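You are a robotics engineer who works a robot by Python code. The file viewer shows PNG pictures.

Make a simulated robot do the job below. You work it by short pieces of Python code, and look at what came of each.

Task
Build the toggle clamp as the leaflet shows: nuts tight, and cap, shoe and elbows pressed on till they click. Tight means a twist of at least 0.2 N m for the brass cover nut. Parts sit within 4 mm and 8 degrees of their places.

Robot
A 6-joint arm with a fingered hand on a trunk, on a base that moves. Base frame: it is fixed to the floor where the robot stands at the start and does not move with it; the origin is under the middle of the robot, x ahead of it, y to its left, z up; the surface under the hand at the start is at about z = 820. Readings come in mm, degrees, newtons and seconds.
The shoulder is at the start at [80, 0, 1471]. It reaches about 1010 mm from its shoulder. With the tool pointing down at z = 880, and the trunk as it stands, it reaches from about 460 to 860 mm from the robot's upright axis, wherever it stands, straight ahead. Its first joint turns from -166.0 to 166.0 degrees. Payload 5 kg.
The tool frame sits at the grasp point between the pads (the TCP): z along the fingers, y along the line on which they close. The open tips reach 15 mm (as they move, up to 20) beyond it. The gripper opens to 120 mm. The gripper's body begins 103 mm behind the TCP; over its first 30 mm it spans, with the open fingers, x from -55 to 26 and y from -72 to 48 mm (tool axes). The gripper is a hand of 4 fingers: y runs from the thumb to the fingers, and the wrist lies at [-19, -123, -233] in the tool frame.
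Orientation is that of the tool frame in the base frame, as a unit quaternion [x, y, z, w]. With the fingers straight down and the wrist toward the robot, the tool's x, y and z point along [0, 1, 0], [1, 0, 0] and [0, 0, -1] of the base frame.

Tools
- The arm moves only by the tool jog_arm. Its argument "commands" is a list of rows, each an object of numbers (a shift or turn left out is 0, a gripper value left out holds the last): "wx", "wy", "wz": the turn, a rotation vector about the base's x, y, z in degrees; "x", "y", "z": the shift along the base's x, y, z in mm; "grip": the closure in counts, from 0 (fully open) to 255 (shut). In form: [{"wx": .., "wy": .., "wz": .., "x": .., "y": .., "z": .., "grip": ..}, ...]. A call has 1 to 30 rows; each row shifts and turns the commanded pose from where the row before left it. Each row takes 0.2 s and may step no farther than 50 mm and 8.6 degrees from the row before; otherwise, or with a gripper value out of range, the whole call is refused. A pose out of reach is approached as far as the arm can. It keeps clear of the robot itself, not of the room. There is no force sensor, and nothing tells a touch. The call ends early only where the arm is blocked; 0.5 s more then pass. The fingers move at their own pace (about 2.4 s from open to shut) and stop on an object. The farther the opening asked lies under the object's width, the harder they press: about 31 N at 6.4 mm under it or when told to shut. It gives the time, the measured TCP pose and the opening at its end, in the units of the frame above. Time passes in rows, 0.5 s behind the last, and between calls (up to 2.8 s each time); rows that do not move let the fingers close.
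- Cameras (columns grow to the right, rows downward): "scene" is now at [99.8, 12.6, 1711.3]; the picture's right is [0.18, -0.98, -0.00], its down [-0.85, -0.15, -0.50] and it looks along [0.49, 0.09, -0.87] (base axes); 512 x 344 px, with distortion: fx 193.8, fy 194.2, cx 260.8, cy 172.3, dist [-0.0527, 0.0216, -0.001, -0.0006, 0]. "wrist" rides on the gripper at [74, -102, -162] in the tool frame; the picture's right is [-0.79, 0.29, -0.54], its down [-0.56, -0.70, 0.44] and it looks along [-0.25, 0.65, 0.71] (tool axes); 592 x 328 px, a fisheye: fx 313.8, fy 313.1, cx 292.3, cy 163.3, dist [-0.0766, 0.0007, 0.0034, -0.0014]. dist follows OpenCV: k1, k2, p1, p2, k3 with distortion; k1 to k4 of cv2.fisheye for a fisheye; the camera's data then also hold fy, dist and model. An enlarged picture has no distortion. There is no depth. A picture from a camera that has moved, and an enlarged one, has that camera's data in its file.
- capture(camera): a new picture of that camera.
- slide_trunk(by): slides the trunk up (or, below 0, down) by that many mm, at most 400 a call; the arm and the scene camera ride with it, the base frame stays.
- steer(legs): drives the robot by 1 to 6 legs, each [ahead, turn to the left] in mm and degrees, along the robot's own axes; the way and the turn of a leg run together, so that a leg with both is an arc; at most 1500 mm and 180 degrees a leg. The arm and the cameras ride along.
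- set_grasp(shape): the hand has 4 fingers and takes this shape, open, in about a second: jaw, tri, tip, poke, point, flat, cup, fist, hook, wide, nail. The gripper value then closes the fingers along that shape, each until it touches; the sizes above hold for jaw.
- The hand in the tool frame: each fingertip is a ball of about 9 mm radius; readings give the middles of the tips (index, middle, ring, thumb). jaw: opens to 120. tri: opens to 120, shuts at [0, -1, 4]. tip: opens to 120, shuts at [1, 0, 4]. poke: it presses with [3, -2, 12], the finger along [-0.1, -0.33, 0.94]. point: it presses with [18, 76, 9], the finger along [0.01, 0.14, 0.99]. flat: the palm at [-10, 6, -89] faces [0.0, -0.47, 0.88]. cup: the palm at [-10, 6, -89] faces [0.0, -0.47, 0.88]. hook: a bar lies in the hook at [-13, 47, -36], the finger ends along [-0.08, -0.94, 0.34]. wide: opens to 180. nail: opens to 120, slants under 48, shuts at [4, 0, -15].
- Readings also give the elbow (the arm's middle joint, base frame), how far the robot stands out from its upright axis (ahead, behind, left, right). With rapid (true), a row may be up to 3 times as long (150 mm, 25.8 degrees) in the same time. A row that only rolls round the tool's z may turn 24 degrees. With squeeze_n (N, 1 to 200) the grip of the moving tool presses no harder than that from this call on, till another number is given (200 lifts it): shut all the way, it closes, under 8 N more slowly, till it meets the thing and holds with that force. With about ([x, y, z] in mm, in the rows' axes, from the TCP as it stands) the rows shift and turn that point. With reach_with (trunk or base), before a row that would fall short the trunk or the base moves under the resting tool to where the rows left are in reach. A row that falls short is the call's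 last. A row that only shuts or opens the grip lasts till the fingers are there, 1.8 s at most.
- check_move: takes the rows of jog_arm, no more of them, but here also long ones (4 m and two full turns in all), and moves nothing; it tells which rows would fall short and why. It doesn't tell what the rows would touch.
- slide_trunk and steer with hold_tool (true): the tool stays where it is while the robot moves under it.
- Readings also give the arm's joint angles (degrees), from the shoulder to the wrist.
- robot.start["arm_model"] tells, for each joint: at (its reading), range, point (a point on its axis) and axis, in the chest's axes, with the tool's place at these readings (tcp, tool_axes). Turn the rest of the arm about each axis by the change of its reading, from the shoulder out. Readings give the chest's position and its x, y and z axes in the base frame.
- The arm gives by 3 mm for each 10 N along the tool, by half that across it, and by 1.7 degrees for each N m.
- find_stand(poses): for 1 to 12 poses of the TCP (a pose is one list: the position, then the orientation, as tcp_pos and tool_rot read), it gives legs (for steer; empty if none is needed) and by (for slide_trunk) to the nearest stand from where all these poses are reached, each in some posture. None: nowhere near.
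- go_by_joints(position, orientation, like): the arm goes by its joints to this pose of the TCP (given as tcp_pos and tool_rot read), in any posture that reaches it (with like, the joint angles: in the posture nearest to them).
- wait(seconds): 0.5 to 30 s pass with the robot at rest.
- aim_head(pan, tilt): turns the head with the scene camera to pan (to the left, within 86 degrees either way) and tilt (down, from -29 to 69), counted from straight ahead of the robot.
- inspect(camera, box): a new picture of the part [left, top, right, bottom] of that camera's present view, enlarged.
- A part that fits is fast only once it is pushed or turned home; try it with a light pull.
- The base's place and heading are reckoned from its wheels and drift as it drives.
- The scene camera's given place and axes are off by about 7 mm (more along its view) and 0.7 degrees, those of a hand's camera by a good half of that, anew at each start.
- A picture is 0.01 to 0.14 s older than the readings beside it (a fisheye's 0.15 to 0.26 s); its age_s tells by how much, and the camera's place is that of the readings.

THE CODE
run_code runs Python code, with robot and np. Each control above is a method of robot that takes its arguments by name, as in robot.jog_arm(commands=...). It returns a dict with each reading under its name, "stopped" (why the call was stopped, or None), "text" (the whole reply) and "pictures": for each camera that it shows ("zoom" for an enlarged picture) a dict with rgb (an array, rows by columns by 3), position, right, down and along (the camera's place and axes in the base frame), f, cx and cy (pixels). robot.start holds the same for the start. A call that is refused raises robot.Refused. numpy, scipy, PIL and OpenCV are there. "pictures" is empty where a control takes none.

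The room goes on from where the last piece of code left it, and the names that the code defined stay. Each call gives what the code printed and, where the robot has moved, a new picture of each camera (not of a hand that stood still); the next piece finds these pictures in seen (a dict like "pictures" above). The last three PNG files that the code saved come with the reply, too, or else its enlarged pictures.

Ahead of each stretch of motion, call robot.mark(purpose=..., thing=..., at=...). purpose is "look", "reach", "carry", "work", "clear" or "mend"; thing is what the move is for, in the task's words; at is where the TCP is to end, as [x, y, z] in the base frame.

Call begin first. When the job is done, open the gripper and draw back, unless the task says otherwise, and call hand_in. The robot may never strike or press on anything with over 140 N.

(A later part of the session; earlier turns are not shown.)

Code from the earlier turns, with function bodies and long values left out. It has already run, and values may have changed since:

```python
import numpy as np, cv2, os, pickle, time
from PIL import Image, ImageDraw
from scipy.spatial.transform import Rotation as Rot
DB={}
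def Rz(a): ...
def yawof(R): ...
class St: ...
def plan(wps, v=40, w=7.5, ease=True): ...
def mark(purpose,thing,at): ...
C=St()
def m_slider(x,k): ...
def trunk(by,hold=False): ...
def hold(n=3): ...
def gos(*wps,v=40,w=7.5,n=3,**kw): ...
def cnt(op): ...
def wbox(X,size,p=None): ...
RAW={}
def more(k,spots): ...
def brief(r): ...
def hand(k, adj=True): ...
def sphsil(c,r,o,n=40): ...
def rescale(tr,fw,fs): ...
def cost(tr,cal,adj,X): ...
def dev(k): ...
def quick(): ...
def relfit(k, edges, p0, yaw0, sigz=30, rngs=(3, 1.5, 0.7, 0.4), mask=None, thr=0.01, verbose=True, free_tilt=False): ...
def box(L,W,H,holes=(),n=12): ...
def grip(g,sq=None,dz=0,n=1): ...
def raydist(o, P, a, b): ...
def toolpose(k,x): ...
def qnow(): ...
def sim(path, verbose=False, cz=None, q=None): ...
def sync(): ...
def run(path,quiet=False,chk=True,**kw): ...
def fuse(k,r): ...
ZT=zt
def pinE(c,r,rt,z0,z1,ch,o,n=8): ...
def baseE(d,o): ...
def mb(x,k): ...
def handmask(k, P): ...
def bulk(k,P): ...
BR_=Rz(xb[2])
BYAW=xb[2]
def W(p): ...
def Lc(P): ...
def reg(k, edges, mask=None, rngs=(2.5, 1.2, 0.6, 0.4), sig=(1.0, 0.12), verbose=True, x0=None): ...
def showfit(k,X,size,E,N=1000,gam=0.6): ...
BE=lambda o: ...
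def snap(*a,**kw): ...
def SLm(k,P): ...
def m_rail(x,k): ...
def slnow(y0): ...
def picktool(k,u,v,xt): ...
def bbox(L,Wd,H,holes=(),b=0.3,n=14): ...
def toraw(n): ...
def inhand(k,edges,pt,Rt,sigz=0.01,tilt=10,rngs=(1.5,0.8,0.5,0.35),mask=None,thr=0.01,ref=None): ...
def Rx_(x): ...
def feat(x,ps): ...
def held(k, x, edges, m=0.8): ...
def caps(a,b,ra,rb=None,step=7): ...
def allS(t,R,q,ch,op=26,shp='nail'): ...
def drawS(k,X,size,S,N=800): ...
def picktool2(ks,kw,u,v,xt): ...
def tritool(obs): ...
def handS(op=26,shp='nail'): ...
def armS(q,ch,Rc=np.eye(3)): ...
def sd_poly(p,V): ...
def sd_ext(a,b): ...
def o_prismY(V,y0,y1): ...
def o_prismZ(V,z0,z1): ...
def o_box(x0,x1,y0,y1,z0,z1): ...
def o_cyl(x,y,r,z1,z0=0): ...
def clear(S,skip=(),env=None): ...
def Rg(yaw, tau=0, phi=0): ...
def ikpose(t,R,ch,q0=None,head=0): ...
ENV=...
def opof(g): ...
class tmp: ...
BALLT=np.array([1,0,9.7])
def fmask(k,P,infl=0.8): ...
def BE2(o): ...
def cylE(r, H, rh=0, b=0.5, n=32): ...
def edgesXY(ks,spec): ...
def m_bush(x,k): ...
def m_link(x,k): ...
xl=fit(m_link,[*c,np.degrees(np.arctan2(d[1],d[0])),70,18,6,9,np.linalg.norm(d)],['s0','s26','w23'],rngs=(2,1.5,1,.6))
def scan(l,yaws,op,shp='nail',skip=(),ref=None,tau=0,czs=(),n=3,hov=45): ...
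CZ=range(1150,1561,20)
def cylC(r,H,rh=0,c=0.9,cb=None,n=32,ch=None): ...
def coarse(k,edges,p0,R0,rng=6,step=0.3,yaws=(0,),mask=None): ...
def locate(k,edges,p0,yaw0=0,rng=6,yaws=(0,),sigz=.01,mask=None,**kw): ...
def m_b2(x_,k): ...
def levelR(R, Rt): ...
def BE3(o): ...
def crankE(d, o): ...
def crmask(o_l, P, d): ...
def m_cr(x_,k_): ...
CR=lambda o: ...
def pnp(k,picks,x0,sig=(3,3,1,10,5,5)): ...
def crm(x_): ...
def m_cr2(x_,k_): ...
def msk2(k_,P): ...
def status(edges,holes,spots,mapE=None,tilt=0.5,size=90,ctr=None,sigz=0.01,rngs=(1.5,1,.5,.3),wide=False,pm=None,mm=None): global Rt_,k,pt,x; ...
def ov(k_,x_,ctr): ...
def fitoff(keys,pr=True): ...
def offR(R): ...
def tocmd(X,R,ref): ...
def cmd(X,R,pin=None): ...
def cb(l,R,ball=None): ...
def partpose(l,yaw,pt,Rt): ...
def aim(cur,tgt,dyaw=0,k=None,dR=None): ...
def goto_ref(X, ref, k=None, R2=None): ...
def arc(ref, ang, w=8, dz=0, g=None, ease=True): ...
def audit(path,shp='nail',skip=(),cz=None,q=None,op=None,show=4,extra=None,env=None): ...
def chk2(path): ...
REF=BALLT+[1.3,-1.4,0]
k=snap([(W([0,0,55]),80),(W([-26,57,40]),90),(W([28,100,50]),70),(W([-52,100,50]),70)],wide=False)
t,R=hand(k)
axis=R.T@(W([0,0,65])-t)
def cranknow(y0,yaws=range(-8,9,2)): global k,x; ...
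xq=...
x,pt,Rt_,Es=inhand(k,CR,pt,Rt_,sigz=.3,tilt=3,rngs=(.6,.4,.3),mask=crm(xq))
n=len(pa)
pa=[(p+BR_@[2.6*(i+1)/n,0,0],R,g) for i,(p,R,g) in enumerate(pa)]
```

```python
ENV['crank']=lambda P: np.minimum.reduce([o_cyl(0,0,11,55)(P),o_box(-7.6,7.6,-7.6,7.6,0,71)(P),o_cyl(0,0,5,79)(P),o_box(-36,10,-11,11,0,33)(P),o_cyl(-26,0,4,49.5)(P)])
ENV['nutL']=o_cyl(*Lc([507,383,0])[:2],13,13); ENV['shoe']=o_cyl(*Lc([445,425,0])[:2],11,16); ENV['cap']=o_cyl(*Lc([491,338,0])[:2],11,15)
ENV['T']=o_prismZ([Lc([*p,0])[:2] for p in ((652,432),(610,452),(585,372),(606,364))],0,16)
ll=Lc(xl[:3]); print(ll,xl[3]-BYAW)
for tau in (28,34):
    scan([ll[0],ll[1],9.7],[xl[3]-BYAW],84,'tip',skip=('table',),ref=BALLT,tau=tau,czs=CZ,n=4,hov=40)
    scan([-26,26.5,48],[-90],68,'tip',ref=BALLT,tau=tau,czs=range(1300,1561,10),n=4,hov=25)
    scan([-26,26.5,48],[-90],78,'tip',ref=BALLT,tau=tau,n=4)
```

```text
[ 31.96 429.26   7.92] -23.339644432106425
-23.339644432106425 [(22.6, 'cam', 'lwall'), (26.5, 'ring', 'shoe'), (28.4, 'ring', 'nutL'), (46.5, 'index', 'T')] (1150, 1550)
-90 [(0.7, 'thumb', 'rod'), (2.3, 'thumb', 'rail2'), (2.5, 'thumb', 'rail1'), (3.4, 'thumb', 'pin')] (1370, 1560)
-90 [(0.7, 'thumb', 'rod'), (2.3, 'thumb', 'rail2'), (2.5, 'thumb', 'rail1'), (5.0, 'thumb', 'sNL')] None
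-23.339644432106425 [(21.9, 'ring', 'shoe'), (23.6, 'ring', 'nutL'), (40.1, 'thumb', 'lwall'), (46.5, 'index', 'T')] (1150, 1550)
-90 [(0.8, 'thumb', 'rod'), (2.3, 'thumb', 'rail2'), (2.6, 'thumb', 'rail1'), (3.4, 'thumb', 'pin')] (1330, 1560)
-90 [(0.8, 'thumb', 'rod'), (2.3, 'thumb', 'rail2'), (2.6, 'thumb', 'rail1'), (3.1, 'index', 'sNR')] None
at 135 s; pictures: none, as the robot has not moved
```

```python
import os
import inspect as I_
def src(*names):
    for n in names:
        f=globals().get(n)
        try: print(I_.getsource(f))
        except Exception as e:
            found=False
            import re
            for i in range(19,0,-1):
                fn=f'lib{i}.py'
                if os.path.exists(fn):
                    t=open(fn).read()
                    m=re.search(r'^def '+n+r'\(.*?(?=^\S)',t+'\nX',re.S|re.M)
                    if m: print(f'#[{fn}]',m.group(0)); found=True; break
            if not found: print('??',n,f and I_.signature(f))
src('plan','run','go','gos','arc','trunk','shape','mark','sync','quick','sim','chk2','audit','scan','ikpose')
```

```text
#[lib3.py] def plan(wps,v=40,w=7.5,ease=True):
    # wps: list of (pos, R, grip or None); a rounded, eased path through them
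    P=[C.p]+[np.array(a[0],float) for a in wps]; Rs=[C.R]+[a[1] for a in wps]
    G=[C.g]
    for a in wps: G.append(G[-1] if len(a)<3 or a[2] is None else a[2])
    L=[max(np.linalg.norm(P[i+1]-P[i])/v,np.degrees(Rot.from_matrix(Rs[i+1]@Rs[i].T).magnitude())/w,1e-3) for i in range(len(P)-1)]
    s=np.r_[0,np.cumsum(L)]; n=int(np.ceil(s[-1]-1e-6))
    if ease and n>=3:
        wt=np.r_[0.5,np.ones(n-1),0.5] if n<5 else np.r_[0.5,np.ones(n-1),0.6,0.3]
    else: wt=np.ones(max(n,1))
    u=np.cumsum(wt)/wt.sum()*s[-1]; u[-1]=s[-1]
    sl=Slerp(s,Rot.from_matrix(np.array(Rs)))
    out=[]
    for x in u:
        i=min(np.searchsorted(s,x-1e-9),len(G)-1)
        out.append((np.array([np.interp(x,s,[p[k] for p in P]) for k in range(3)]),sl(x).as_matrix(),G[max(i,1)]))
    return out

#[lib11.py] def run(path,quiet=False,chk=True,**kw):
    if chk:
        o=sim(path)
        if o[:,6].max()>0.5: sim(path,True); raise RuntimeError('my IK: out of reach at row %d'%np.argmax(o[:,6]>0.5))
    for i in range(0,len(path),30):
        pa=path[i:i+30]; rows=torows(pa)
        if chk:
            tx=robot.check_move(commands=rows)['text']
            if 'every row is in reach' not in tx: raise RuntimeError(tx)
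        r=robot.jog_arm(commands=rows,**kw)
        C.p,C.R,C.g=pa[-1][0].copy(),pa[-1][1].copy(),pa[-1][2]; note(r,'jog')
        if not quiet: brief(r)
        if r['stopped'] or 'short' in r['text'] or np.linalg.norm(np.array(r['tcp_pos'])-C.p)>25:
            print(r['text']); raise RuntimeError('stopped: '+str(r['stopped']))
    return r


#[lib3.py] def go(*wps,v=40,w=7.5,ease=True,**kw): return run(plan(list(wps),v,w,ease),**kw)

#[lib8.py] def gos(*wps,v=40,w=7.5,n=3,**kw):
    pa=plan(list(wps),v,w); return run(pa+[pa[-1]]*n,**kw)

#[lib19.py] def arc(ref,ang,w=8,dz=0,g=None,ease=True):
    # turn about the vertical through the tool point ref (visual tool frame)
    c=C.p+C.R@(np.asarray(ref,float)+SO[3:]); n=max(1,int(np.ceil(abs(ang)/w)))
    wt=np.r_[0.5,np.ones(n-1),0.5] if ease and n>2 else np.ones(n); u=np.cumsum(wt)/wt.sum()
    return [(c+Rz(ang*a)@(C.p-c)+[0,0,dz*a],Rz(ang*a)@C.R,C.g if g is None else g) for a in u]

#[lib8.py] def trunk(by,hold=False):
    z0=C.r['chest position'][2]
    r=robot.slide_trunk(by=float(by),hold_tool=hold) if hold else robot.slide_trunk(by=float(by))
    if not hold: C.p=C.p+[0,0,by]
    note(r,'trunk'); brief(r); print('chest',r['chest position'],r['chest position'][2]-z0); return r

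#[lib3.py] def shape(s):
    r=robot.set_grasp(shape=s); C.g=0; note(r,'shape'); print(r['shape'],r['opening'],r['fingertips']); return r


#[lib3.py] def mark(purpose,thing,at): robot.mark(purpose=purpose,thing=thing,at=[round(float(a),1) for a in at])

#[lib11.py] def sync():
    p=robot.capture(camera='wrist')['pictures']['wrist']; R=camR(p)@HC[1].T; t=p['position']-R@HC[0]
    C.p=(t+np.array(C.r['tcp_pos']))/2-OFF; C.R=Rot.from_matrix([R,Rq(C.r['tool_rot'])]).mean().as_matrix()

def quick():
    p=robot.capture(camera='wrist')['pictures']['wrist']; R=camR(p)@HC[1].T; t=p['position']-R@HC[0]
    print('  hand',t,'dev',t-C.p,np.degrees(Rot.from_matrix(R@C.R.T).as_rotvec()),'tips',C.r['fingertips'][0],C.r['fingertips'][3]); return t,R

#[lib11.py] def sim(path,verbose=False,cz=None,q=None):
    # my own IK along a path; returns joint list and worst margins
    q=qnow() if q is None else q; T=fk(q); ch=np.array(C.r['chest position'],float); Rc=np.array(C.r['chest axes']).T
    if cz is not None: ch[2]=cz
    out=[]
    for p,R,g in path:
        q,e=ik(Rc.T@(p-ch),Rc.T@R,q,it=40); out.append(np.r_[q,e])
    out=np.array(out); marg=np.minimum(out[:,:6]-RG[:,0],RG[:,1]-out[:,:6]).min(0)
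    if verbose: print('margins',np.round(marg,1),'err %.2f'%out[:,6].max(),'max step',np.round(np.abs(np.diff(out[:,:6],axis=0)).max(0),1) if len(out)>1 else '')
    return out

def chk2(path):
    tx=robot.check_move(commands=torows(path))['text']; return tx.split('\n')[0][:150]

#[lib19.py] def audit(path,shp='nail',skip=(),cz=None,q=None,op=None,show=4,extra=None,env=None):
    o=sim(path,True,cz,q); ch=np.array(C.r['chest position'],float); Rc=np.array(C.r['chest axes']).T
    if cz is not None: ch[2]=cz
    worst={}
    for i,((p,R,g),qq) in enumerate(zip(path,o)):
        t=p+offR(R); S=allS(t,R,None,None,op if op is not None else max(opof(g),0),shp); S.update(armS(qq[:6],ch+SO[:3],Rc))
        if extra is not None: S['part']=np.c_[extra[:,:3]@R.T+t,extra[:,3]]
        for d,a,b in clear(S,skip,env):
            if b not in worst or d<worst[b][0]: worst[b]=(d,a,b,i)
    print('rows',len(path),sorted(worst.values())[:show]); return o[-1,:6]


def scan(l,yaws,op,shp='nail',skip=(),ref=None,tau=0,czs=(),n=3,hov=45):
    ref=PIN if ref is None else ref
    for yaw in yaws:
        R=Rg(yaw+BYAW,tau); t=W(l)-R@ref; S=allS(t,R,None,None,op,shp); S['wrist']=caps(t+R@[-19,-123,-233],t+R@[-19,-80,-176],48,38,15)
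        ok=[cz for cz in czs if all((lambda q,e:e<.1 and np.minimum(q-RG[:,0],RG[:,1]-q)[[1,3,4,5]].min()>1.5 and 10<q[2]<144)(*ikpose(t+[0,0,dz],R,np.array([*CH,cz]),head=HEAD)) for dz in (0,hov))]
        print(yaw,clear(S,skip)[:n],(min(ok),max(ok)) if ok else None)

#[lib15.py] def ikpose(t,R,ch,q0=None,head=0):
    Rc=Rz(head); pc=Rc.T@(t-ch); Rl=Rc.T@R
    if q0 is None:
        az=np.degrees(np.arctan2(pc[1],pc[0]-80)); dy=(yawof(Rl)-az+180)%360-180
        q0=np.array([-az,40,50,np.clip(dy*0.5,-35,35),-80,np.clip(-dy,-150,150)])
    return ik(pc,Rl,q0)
at 135 s; pictures: none, as the robot has not moved
```

```python
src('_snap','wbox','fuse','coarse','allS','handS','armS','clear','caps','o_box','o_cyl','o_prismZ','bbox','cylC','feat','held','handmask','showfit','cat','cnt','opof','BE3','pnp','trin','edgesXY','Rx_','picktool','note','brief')
print(list(ENV.keys()))
print(C.p,C.g,yawof(C.R),C.r)
```

```text
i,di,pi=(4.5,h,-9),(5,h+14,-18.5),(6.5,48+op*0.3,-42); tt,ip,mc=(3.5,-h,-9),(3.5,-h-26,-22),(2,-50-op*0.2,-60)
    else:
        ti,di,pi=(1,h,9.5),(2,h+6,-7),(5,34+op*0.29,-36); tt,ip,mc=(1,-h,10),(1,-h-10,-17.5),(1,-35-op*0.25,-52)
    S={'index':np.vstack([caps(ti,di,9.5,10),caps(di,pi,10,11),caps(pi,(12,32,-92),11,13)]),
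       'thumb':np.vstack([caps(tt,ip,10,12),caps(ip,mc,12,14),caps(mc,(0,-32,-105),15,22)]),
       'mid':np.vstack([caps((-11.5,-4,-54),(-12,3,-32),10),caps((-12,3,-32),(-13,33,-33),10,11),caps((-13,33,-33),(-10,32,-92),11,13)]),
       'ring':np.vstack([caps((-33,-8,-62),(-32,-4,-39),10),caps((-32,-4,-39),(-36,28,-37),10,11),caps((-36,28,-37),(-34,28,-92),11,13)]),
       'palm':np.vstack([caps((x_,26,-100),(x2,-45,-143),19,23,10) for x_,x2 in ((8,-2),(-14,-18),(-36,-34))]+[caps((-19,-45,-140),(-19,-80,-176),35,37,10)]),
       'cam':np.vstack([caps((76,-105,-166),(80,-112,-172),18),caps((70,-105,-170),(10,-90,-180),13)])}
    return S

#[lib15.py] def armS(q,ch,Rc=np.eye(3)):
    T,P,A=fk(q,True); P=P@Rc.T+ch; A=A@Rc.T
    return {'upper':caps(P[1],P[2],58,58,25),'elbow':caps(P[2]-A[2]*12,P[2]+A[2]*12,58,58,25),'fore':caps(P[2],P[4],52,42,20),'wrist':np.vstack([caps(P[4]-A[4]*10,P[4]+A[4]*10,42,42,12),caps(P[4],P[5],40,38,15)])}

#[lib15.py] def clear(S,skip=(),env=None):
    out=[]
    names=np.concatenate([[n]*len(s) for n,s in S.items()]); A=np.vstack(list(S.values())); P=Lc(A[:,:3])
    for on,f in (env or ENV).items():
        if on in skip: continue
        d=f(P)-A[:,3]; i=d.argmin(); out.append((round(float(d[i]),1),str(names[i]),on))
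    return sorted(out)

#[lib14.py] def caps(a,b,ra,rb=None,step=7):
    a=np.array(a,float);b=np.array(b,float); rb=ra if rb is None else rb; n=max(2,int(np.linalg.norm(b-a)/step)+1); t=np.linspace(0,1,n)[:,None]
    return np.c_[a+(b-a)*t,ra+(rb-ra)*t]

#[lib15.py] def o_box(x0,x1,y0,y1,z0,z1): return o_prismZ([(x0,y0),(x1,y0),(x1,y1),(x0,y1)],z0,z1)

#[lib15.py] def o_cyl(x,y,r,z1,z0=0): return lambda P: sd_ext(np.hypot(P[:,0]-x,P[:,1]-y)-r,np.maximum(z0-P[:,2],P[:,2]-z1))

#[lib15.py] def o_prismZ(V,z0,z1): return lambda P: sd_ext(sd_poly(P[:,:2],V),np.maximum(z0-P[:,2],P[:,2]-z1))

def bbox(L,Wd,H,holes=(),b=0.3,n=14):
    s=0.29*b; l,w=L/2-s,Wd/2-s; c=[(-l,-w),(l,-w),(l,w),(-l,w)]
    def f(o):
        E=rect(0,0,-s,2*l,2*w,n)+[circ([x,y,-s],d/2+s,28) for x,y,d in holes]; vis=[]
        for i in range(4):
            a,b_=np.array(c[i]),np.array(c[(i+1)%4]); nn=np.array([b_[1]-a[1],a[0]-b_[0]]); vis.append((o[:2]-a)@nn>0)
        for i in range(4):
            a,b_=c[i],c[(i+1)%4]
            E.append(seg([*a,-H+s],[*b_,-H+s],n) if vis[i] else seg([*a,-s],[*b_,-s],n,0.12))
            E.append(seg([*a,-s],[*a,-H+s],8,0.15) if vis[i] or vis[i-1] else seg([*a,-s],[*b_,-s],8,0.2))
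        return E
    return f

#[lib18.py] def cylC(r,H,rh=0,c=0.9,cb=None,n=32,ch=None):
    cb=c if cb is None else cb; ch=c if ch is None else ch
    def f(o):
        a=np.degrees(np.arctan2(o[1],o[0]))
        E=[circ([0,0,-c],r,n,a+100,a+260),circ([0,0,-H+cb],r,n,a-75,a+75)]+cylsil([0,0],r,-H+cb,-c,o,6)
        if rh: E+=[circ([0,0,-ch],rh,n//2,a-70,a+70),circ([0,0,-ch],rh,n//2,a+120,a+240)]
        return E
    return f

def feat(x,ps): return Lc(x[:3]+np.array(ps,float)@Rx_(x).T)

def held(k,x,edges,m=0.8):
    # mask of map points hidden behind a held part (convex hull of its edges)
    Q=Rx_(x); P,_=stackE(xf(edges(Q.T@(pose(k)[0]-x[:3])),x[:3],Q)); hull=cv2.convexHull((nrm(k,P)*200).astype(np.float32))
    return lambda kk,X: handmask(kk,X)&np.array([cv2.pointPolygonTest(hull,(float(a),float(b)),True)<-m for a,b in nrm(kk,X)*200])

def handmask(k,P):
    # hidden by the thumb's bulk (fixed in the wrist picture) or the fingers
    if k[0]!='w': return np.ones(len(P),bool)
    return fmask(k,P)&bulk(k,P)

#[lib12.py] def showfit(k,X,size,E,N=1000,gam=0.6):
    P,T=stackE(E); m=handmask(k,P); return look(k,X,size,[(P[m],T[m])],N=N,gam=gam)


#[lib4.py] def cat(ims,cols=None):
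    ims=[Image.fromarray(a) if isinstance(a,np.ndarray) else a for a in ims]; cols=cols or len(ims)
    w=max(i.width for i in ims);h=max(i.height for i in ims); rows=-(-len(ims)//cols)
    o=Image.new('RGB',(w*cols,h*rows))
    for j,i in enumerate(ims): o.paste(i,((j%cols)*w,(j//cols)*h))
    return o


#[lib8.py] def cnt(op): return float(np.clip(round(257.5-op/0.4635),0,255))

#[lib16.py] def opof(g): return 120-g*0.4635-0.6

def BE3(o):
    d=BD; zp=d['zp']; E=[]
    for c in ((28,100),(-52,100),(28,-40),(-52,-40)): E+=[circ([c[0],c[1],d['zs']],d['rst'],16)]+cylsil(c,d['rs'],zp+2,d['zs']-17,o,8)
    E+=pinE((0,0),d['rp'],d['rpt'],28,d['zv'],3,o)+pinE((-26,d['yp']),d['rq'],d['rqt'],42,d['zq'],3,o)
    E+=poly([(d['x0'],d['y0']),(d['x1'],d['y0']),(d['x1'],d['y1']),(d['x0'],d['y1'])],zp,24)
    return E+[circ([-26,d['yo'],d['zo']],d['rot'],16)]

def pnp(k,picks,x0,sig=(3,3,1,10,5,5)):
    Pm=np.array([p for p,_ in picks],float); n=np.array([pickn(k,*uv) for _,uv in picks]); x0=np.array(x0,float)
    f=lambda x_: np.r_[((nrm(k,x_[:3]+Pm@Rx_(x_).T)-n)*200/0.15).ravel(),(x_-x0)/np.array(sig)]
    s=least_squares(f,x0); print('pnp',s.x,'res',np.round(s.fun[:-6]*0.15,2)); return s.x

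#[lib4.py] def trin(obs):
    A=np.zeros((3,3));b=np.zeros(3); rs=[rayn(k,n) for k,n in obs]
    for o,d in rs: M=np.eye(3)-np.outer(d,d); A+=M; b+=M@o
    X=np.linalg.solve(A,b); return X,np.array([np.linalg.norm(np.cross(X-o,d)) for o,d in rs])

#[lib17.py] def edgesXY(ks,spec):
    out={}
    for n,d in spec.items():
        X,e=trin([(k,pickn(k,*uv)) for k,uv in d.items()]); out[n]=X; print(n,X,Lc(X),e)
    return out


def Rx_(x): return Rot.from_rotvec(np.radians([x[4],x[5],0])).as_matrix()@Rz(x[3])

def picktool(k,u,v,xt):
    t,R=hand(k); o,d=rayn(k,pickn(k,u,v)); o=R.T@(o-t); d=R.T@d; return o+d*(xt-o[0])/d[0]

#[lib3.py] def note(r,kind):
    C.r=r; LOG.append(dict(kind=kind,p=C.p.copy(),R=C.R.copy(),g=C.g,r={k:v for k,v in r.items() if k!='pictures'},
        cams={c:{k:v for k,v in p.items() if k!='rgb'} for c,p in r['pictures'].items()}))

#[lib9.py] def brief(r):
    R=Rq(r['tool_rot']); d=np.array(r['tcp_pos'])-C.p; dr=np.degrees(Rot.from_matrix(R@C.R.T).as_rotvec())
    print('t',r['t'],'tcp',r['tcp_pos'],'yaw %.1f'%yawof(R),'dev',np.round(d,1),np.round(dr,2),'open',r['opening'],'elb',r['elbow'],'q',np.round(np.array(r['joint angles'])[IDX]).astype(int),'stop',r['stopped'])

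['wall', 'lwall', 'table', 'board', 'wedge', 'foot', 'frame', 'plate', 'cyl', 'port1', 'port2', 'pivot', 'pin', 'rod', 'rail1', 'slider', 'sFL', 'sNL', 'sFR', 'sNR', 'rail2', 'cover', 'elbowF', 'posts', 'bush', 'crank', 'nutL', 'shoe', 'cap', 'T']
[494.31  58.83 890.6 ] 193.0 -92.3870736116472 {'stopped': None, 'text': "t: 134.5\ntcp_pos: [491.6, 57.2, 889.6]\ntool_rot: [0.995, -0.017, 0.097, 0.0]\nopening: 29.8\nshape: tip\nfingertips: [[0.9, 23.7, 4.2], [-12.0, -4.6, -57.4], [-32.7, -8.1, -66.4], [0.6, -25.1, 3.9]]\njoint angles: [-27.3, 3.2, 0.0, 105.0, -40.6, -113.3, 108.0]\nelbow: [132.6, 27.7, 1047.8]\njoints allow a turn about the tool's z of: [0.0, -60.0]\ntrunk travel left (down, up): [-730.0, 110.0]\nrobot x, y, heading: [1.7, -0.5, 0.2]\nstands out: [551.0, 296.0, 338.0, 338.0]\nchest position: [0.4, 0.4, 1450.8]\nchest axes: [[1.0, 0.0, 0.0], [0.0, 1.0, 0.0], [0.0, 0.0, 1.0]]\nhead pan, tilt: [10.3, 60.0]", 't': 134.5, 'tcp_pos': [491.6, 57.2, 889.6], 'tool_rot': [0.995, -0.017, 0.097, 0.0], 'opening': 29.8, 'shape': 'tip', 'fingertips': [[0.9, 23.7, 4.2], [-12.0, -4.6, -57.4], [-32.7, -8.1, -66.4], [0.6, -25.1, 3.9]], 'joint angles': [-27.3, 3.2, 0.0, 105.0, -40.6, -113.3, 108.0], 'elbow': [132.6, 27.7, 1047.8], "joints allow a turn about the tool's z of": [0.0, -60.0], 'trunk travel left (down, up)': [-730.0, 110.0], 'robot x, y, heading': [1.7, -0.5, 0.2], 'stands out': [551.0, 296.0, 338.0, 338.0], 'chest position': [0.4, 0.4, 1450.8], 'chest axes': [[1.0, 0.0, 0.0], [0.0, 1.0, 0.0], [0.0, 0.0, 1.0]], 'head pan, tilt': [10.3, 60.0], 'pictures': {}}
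at 135 s; pictures: none, as the robot has not moved
```

```python
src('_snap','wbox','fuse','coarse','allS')
r=robot.capture(camera='scene'); im=r['pictures']['scene']['rgb']; Image.fromarray(im).resize((1536,1032),Image.LANCZOS).save('a.png')
print([ (k,len(DB[k])) for k in DB])
print([f for f in os.listdir('.') if f.endswith('.png')])
```

```text
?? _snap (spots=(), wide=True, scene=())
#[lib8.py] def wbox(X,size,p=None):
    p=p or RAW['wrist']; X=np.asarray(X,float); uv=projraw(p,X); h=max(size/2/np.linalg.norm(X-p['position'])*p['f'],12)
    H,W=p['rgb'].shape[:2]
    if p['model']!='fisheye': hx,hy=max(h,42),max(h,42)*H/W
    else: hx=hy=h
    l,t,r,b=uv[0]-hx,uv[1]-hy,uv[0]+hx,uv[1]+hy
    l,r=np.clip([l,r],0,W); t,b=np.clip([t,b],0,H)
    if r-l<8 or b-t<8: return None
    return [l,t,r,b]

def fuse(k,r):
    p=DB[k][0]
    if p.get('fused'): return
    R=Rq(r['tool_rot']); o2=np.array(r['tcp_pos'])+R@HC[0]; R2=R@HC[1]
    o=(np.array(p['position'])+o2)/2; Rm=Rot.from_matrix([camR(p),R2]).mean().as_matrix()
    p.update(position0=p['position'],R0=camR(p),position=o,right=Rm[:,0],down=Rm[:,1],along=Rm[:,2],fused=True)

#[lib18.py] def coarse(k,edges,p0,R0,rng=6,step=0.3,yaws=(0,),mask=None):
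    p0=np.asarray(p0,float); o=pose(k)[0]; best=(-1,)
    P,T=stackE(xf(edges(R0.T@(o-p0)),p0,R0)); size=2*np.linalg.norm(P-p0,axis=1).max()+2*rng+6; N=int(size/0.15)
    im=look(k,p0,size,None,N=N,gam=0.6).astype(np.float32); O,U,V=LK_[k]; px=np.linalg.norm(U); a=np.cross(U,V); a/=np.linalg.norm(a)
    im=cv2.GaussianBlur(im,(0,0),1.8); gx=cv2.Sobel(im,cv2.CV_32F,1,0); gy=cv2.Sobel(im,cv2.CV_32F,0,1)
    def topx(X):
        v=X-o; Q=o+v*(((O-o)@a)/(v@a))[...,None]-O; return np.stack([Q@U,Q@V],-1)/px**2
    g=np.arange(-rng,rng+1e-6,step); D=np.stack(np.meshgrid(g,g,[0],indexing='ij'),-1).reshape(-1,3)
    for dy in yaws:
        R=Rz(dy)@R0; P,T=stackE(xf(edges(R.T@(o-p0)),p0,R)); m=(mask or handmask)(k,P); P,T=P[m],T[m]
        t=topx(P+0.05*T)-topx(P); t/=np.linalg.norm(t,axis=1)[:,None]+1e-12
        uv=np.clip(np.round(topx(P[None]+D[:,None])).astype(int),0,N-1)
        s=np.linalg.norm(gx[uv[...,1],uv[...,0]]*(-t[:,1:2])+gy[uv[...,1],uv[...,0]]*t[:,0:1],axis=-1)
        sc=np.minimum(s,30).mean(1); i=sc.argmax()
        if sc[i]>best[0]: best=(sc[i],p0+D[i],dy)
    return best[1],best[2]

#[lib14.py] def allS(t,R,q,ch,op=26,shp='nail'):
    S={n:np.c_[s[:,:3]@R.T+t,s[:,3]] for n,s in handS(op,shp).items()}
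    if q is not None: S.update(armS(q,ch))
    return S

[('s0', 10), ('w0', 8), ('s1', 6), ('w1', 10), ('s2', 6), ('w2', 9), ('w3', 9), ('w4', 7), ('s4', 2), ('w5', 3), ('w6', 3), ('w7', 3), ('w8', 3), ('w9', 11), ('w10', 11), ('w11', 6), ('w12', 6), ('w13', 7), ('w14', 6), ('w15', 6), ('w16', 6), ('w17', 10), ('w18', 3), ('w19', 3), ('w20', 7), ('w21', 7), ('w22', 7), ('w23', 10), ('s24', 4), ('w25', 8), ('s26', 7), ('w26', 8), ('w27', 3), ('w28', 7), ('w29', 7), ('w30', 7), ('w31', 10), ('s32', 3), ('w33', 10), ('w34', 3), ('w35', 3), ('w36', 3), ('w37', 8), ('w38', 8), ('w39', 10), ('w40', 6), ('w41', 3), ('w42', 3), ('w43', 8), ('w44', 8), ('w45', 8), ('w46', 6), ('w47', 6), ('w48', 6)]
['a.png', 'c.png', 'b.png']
at 135 s; pictures: a.png
```

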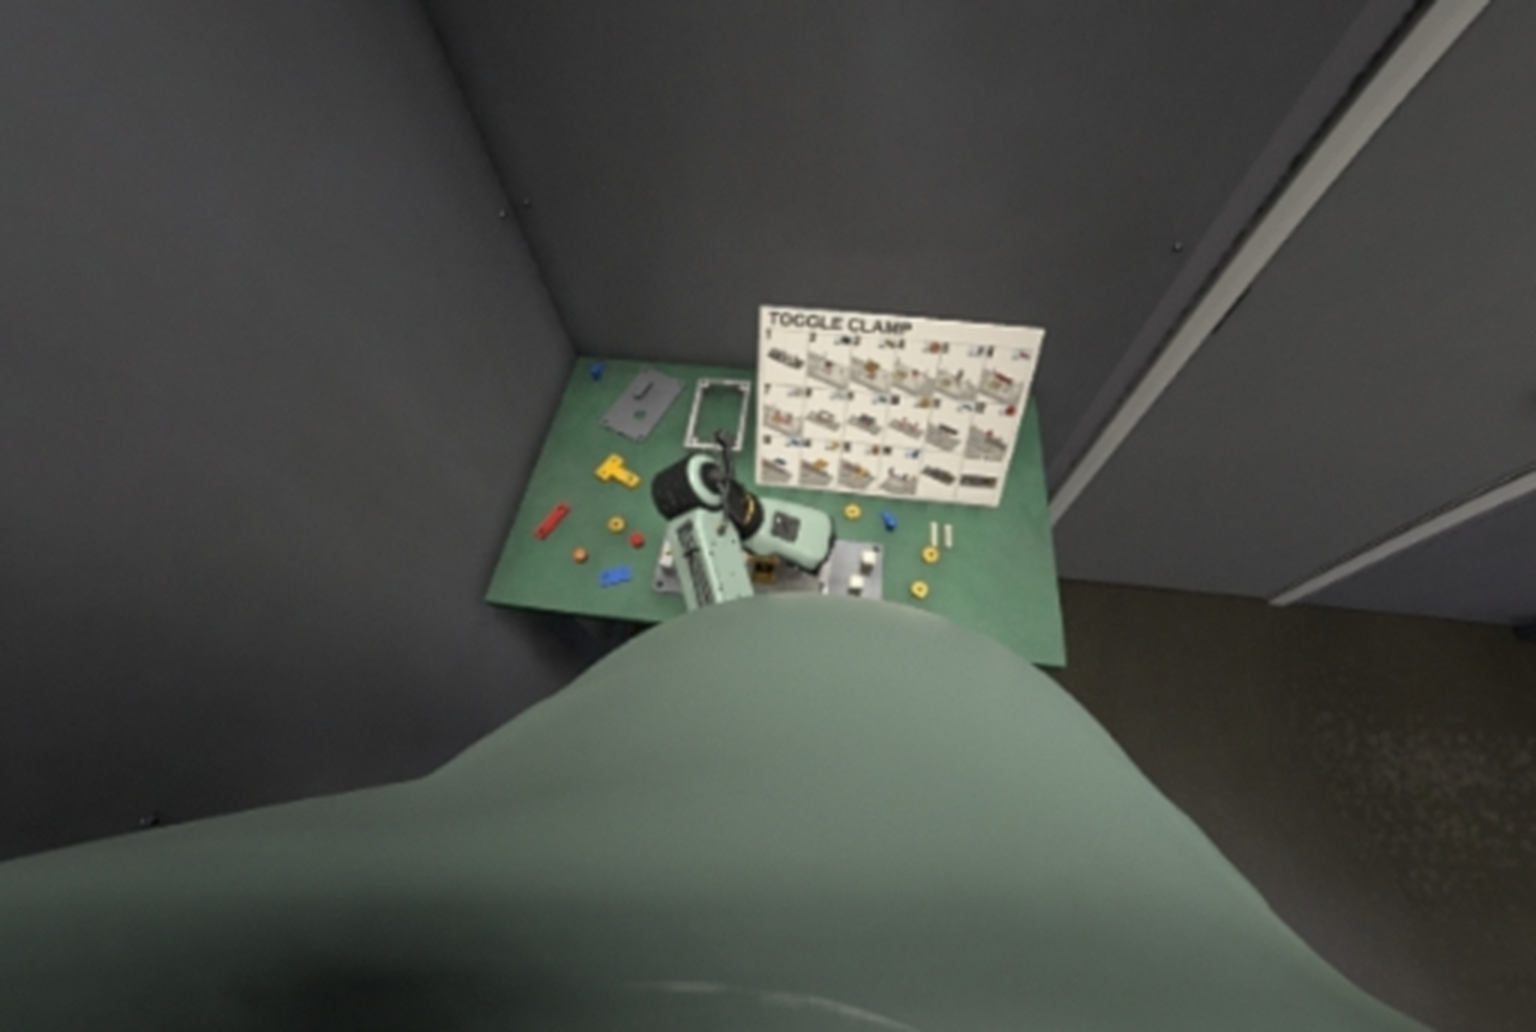

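```python
z=[robot.inspect(camera='scene',box=b)['pictures']['zoom']['rgb'] for b in ([296,108,352,140],[250,128,306,160])]
print([a.shape for a in z])
Image.fromarray(z[0]).resize((1400,800),Image.LANCZOS).save('a.png'); Image.fromarray(z[1]).resize((1400,800),Image.LANCZOS).save('b.png')
k='w48'
Image.fromarray(RAW['wrist']['rgb']).resize((1480,820),Image.LANCZOS).save('c.png')
```

```text
[(346, 512, 3), (346, 512, 3)]
at 135 s; pictures: a.png, b.png, c.png
```

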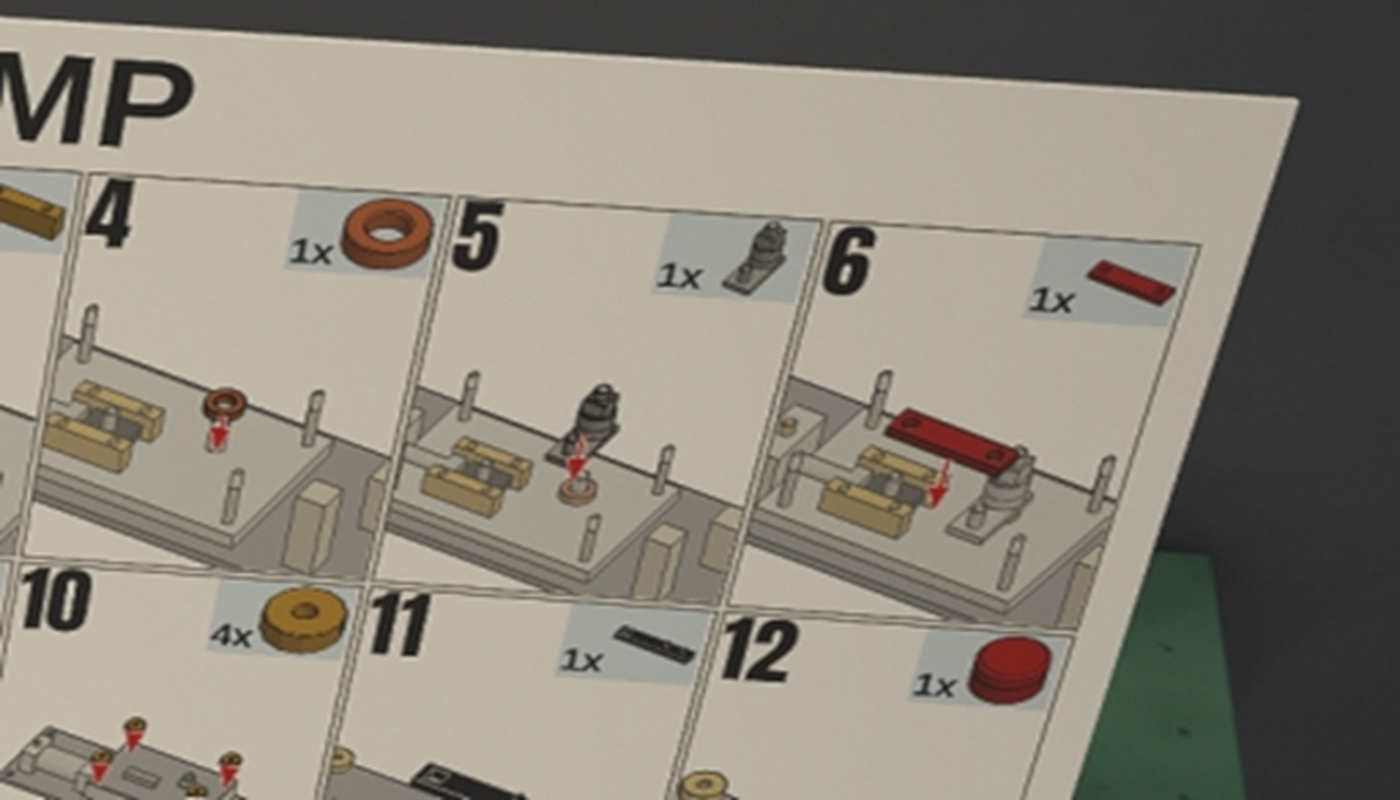

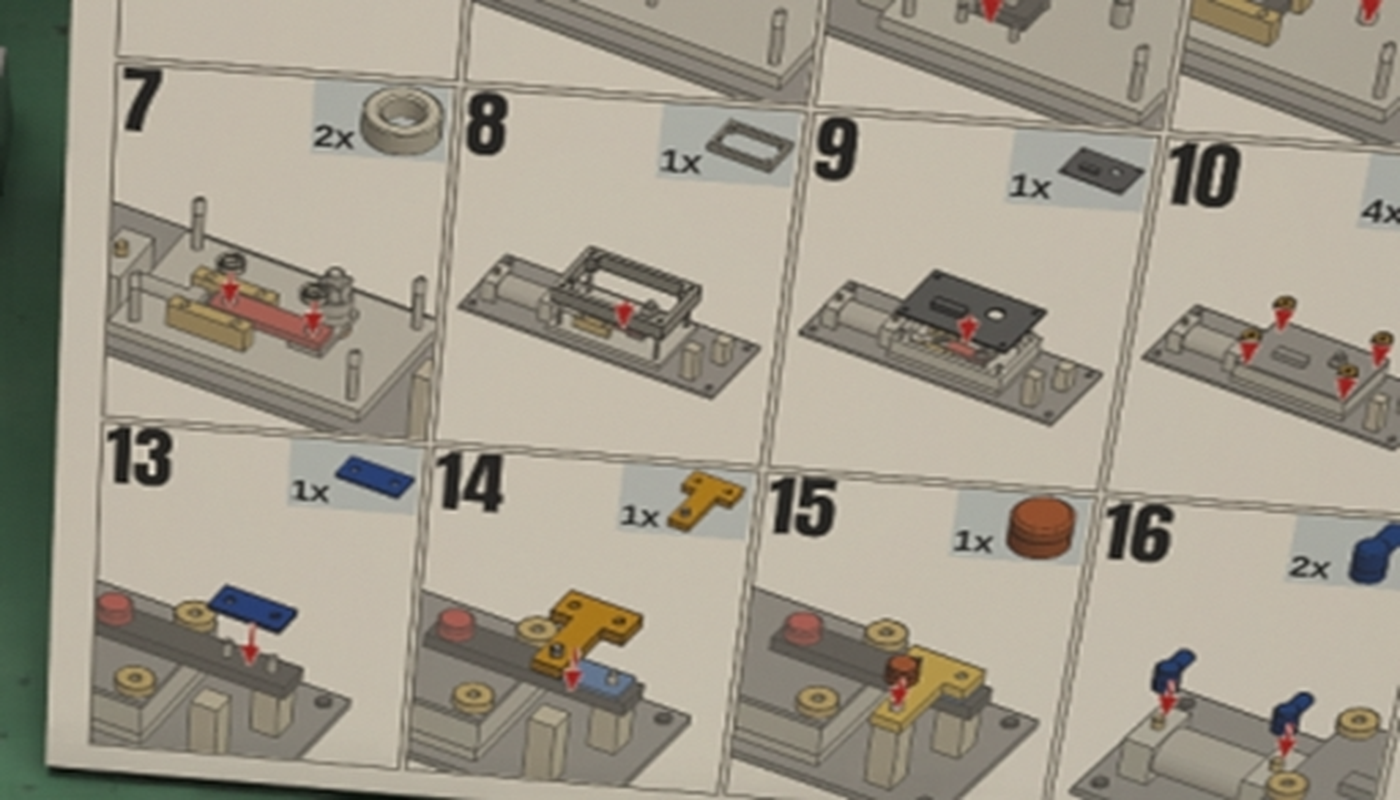

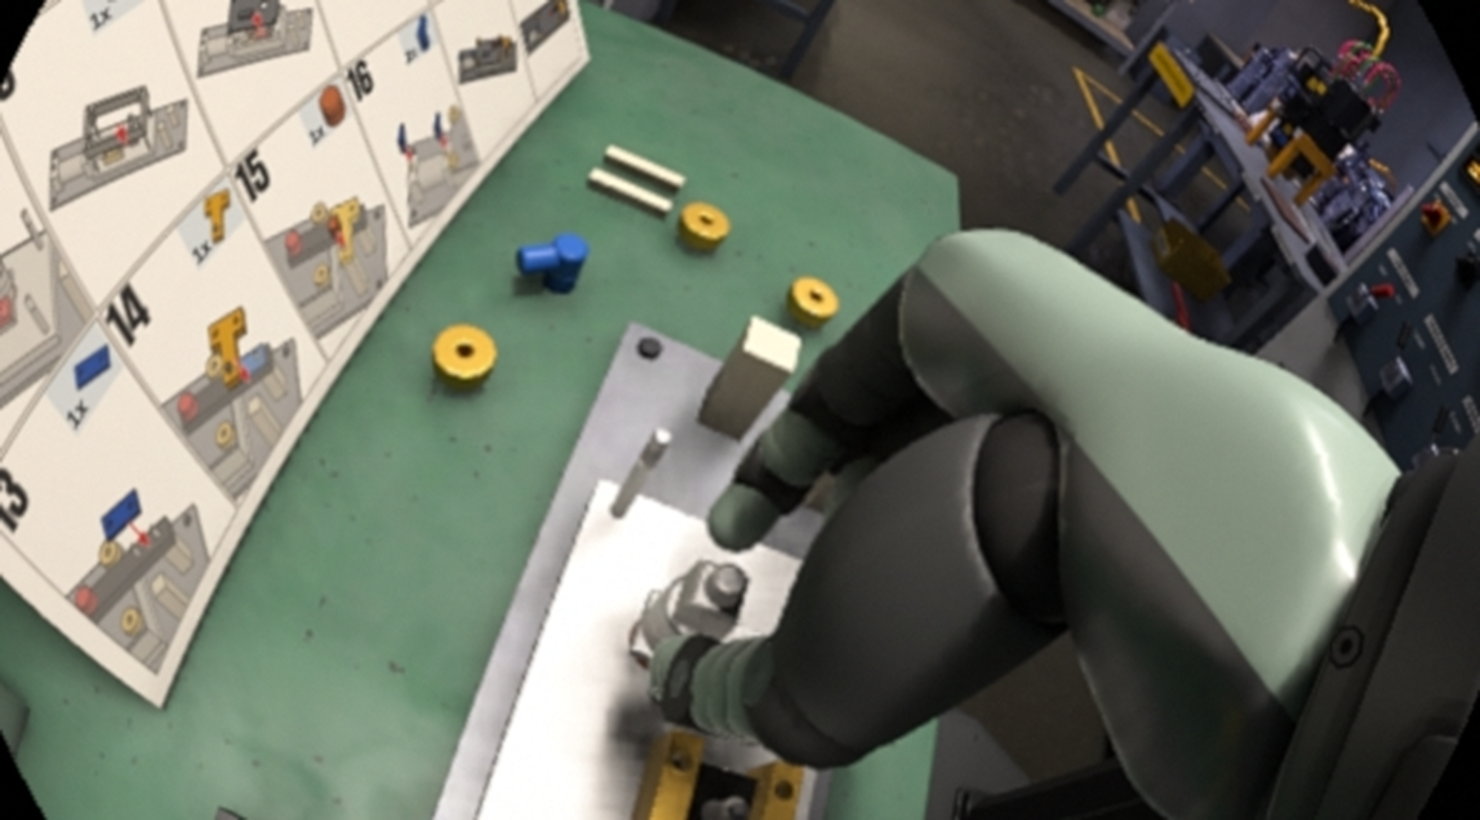

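```python
print(xl, Lc(xl[:3]), xl[3]-BYAW)
LK=bbox(71,18,7,[(-26.5,0,8.8),(26.5,0,8.8)])
ll=Lc(xl[:3]); RL=Rg(xl[3],28)
p1=C.p+[0,0,42]
hov=cb([ll[0],ll[1],42],RL)
mid=(p1+hov)/2; mid[2]=p1[2]+15
from scipy.spatial.transform import Slerp
def slerpR(A,B,u): return Slerp([0,1],Rot.from_matrix([A,B]))(u).as_matrix()
pre=hov+[0,-25,45]
path=plan([(p1,C.R,C.g),(p1+(pre-p1)*0.15+[0,0,12],slerpR(C.R,RL,.15),cnt(84)),(pre,RL,cnt(84)),(hov,RL,cnt(84))],v=42,w=7.5)
audit(path,'tip',show=6); print(chk2(path))
audit(path[4:],'tip',show=6)
```

```text
[503.43 490.39 824.33 -20.53  70.84  18.36   7.21   8.15  52.91] [ 31.96 429.26   7.92] -23.339644432106425
margins [106.7  70.3  35.7 121.1   0.   65.9] err 14.03 max step [4.3 1.8 5.8 1.6 6.  3.3]
rows 15 [(9.1, 'thumb', 'crank', 0), (22.6, 'cam', 'lwall', 14), (23.4, 'index', 'sFR', 0), (28.7, 'index', 'sFL', 5), (31.7, 'thumb', 'table', 14), (33.0, 'thumb', 'pivot', 0)]
would fall short: row 2 (row 2: joint 5 at its end (1 is at the shoulder); short by 31.0 mm and 2.0 degrees; another posture of the arm reaches the la
margins [106.7  71.1  36.8 123.5   5.2  71.1] err 0.01 max step [3.2 1.8 5.8 1.6 6.  2.9]
rows 11 [(22.6, 'cam', 'lwall', 10), (28.7, 'index', 'sFL', 1), (31.7, 'thumb', 'table', 10), (38.9, 'thumb', 'port2', 1), (47.7, 'thumb', 'cyl', 1), (51.2, 'ring', 'shoe', 10)]
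at 135 s; pictures: scene, wrist
```

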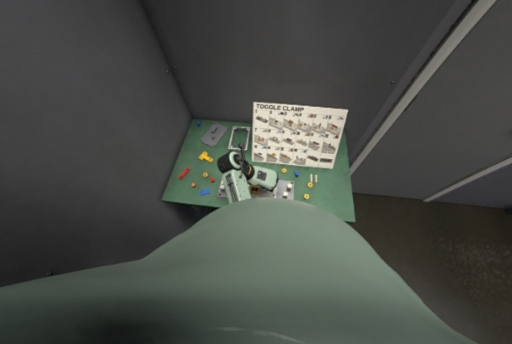

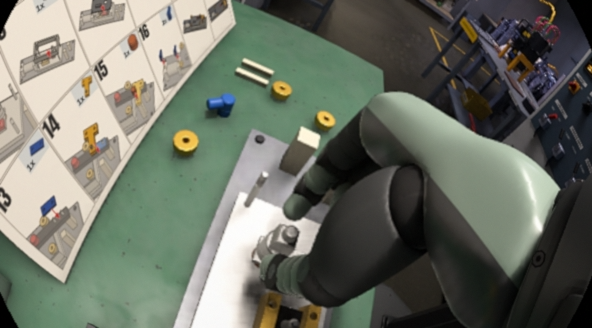

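```python
y0=yawof(C.R)
R1=Rg(-88,19)
p1=C.p+C.R@BALLT+[0,0,36]-R1@BALLT
pre=hov+[0,-25,45]
path=plan([(p1,R1,C.g),(p1+(pre-p1)*0.12+[0,0,14],slerpR(R1,RL,.15),cnt(84)),(pre,RL,cnt(84)),(hov,RL,cnt(84))],v=42,w=7.5)
audit(path,'tip',show=6); print(chk2(path))
print(np.round(sim(path)[:,:6]))
for i in range(4): print(Lc(path[i][0]+offR(path[i][1])+path[i][1]@BALLT),path[i][2])
```

```text
margins [106.7  65.   31.4 120.1   2.7  64.2] err 0.01 max step [3.9 2.9 6.  1.9 5.  3. ]
rows 15 [(7.3, 'thumb', 'crank', 0), (20.9, 'index', 'sFR', 0), (22.6, 'cam', 'lwall', 14), (26.4, 'index', 'sFL', 5), (28.2, 'thumb', 'pivot', 0), (28.3, 'thumb', 'rail2', 0)]
every row is in reach
[[ -28.    2.  108.  -42. -112.  108.]
 [ -30.   -1.  114.  -44. -109.  107.]
 [ -34.   -1.  116.  -43. -108.  104.]
 [ -38.   -1.  115.  -43. -106.  103.]
 [ -41.   -0.  114.  -42. -103.  103.]
 [ -45.    1.  112.  -41. -100.  102.]
 [ -47.    2.  110.  -40.  -96.  100.]
 [ -50.    4.  107.  -39.  -92.   99.]
 [ -52.    5.  105.  -38.  -88.   97.]
 [ -53.    7.  101.  -36.  -84.   94.]
 [ -54.    9.   98.  -35.  -79.   92.]
 [ -55.   12.   94.  -33.  -74.   89.]
 [ -56.   14.   88.  -32.  -69.   89.]
 [ -57.   15.   82.  -34.  -66.   92.]
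 [ -57.   16.   80.  -34.  -65.   94.]]
[ 0.86 -1.52 78.8 ] 193.0
[  0.81   4.2  102.53] 76.0
[  3.39  37.15 110.84] 76.0
[  6.25  74.02 111.41] 76.0
at 135 s; pictures: scene, wrist
```

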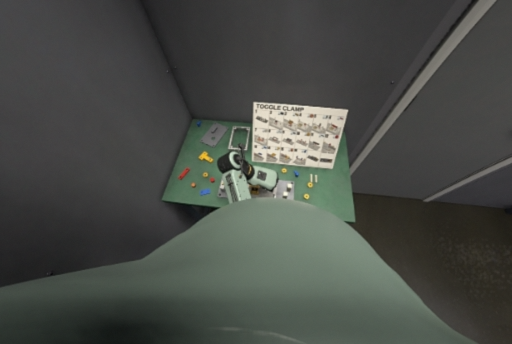

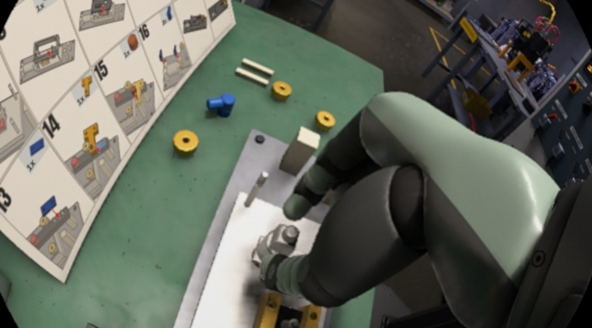

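```python
R1=Rg(-88,20)
p1=C.p+C.R@BALLT+[0,0,44]-R1@BALLT
path=plan([(p1,R1,C.g),(p1+(pre-p1)*0.12+[0,0,10],slerpR(R1,RL,.15),cnt(84)),(pre,RL,cnt(84)),(hov,RL,cnt(84))],v=42,w=7.5)
audit(path,'tip',show=3)
mark('reach','red link',cb([ll[0],ll[1],9.7],RL))
run(path+[path[-1]]*3)
k=snap([(xl[:3],110),(xl[:3]+Rz(xl[3])@[26,0,0],50),(xl[:3]-Rz(xl[3])@[26,0,0],50),(C.p,120)],wide=False)
print(k)
x,xt,E=locate(k,LK,xl[:3]*[1,1,0]+[0,0,ZT+7.2],xl[3],rng=5,yaws=(-3,-1.5,0,1.5,3))
Image.fromarray(showfit(k,x[:3],130,E)).save('a.png')
z=robot.inspect(camera='scene',box=[232,172,288,204])['pictures']['zoom']['rgb']; Image.fromarray(z).resize((1280,860),Image.LANCZOS).save('b.png')
```

```text
margins [106.7  64.7  30.7 119.5   2.5  64.2] err 0.01 max step [3.8 3.1 6.9 2.4 5.  3. ]
rows 15 [(8.1, 'thumb', 'crank', 0), (21.6, 'index', 'sFR', 0), (22.6, 'cam', 'lwall', 14)]
t 138.2 tcp [500.2, 486.3, 865.7] yaw -20.1 dev [-4.1 -1.7 -1. ] [ 0.15 -0.14  0.44] open 86.3 elb [156.1, 121.7, 1068.0] q [-58  15  80 -34 -65  94] stop None
view w49
w49
x [502.57 491.67 823.61 -20.71   0.     0.  ] sd [0.04 0.03 0.01 0.07 0.   0.  ]
  w49 141/200 med 0.03
  local [ 31.16 430.59   7.2 ] yaw -23.52 tool [-15.19  -0.12  40.12]
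at 138 s; pictures: scene, wrist, a.png, b.png
```

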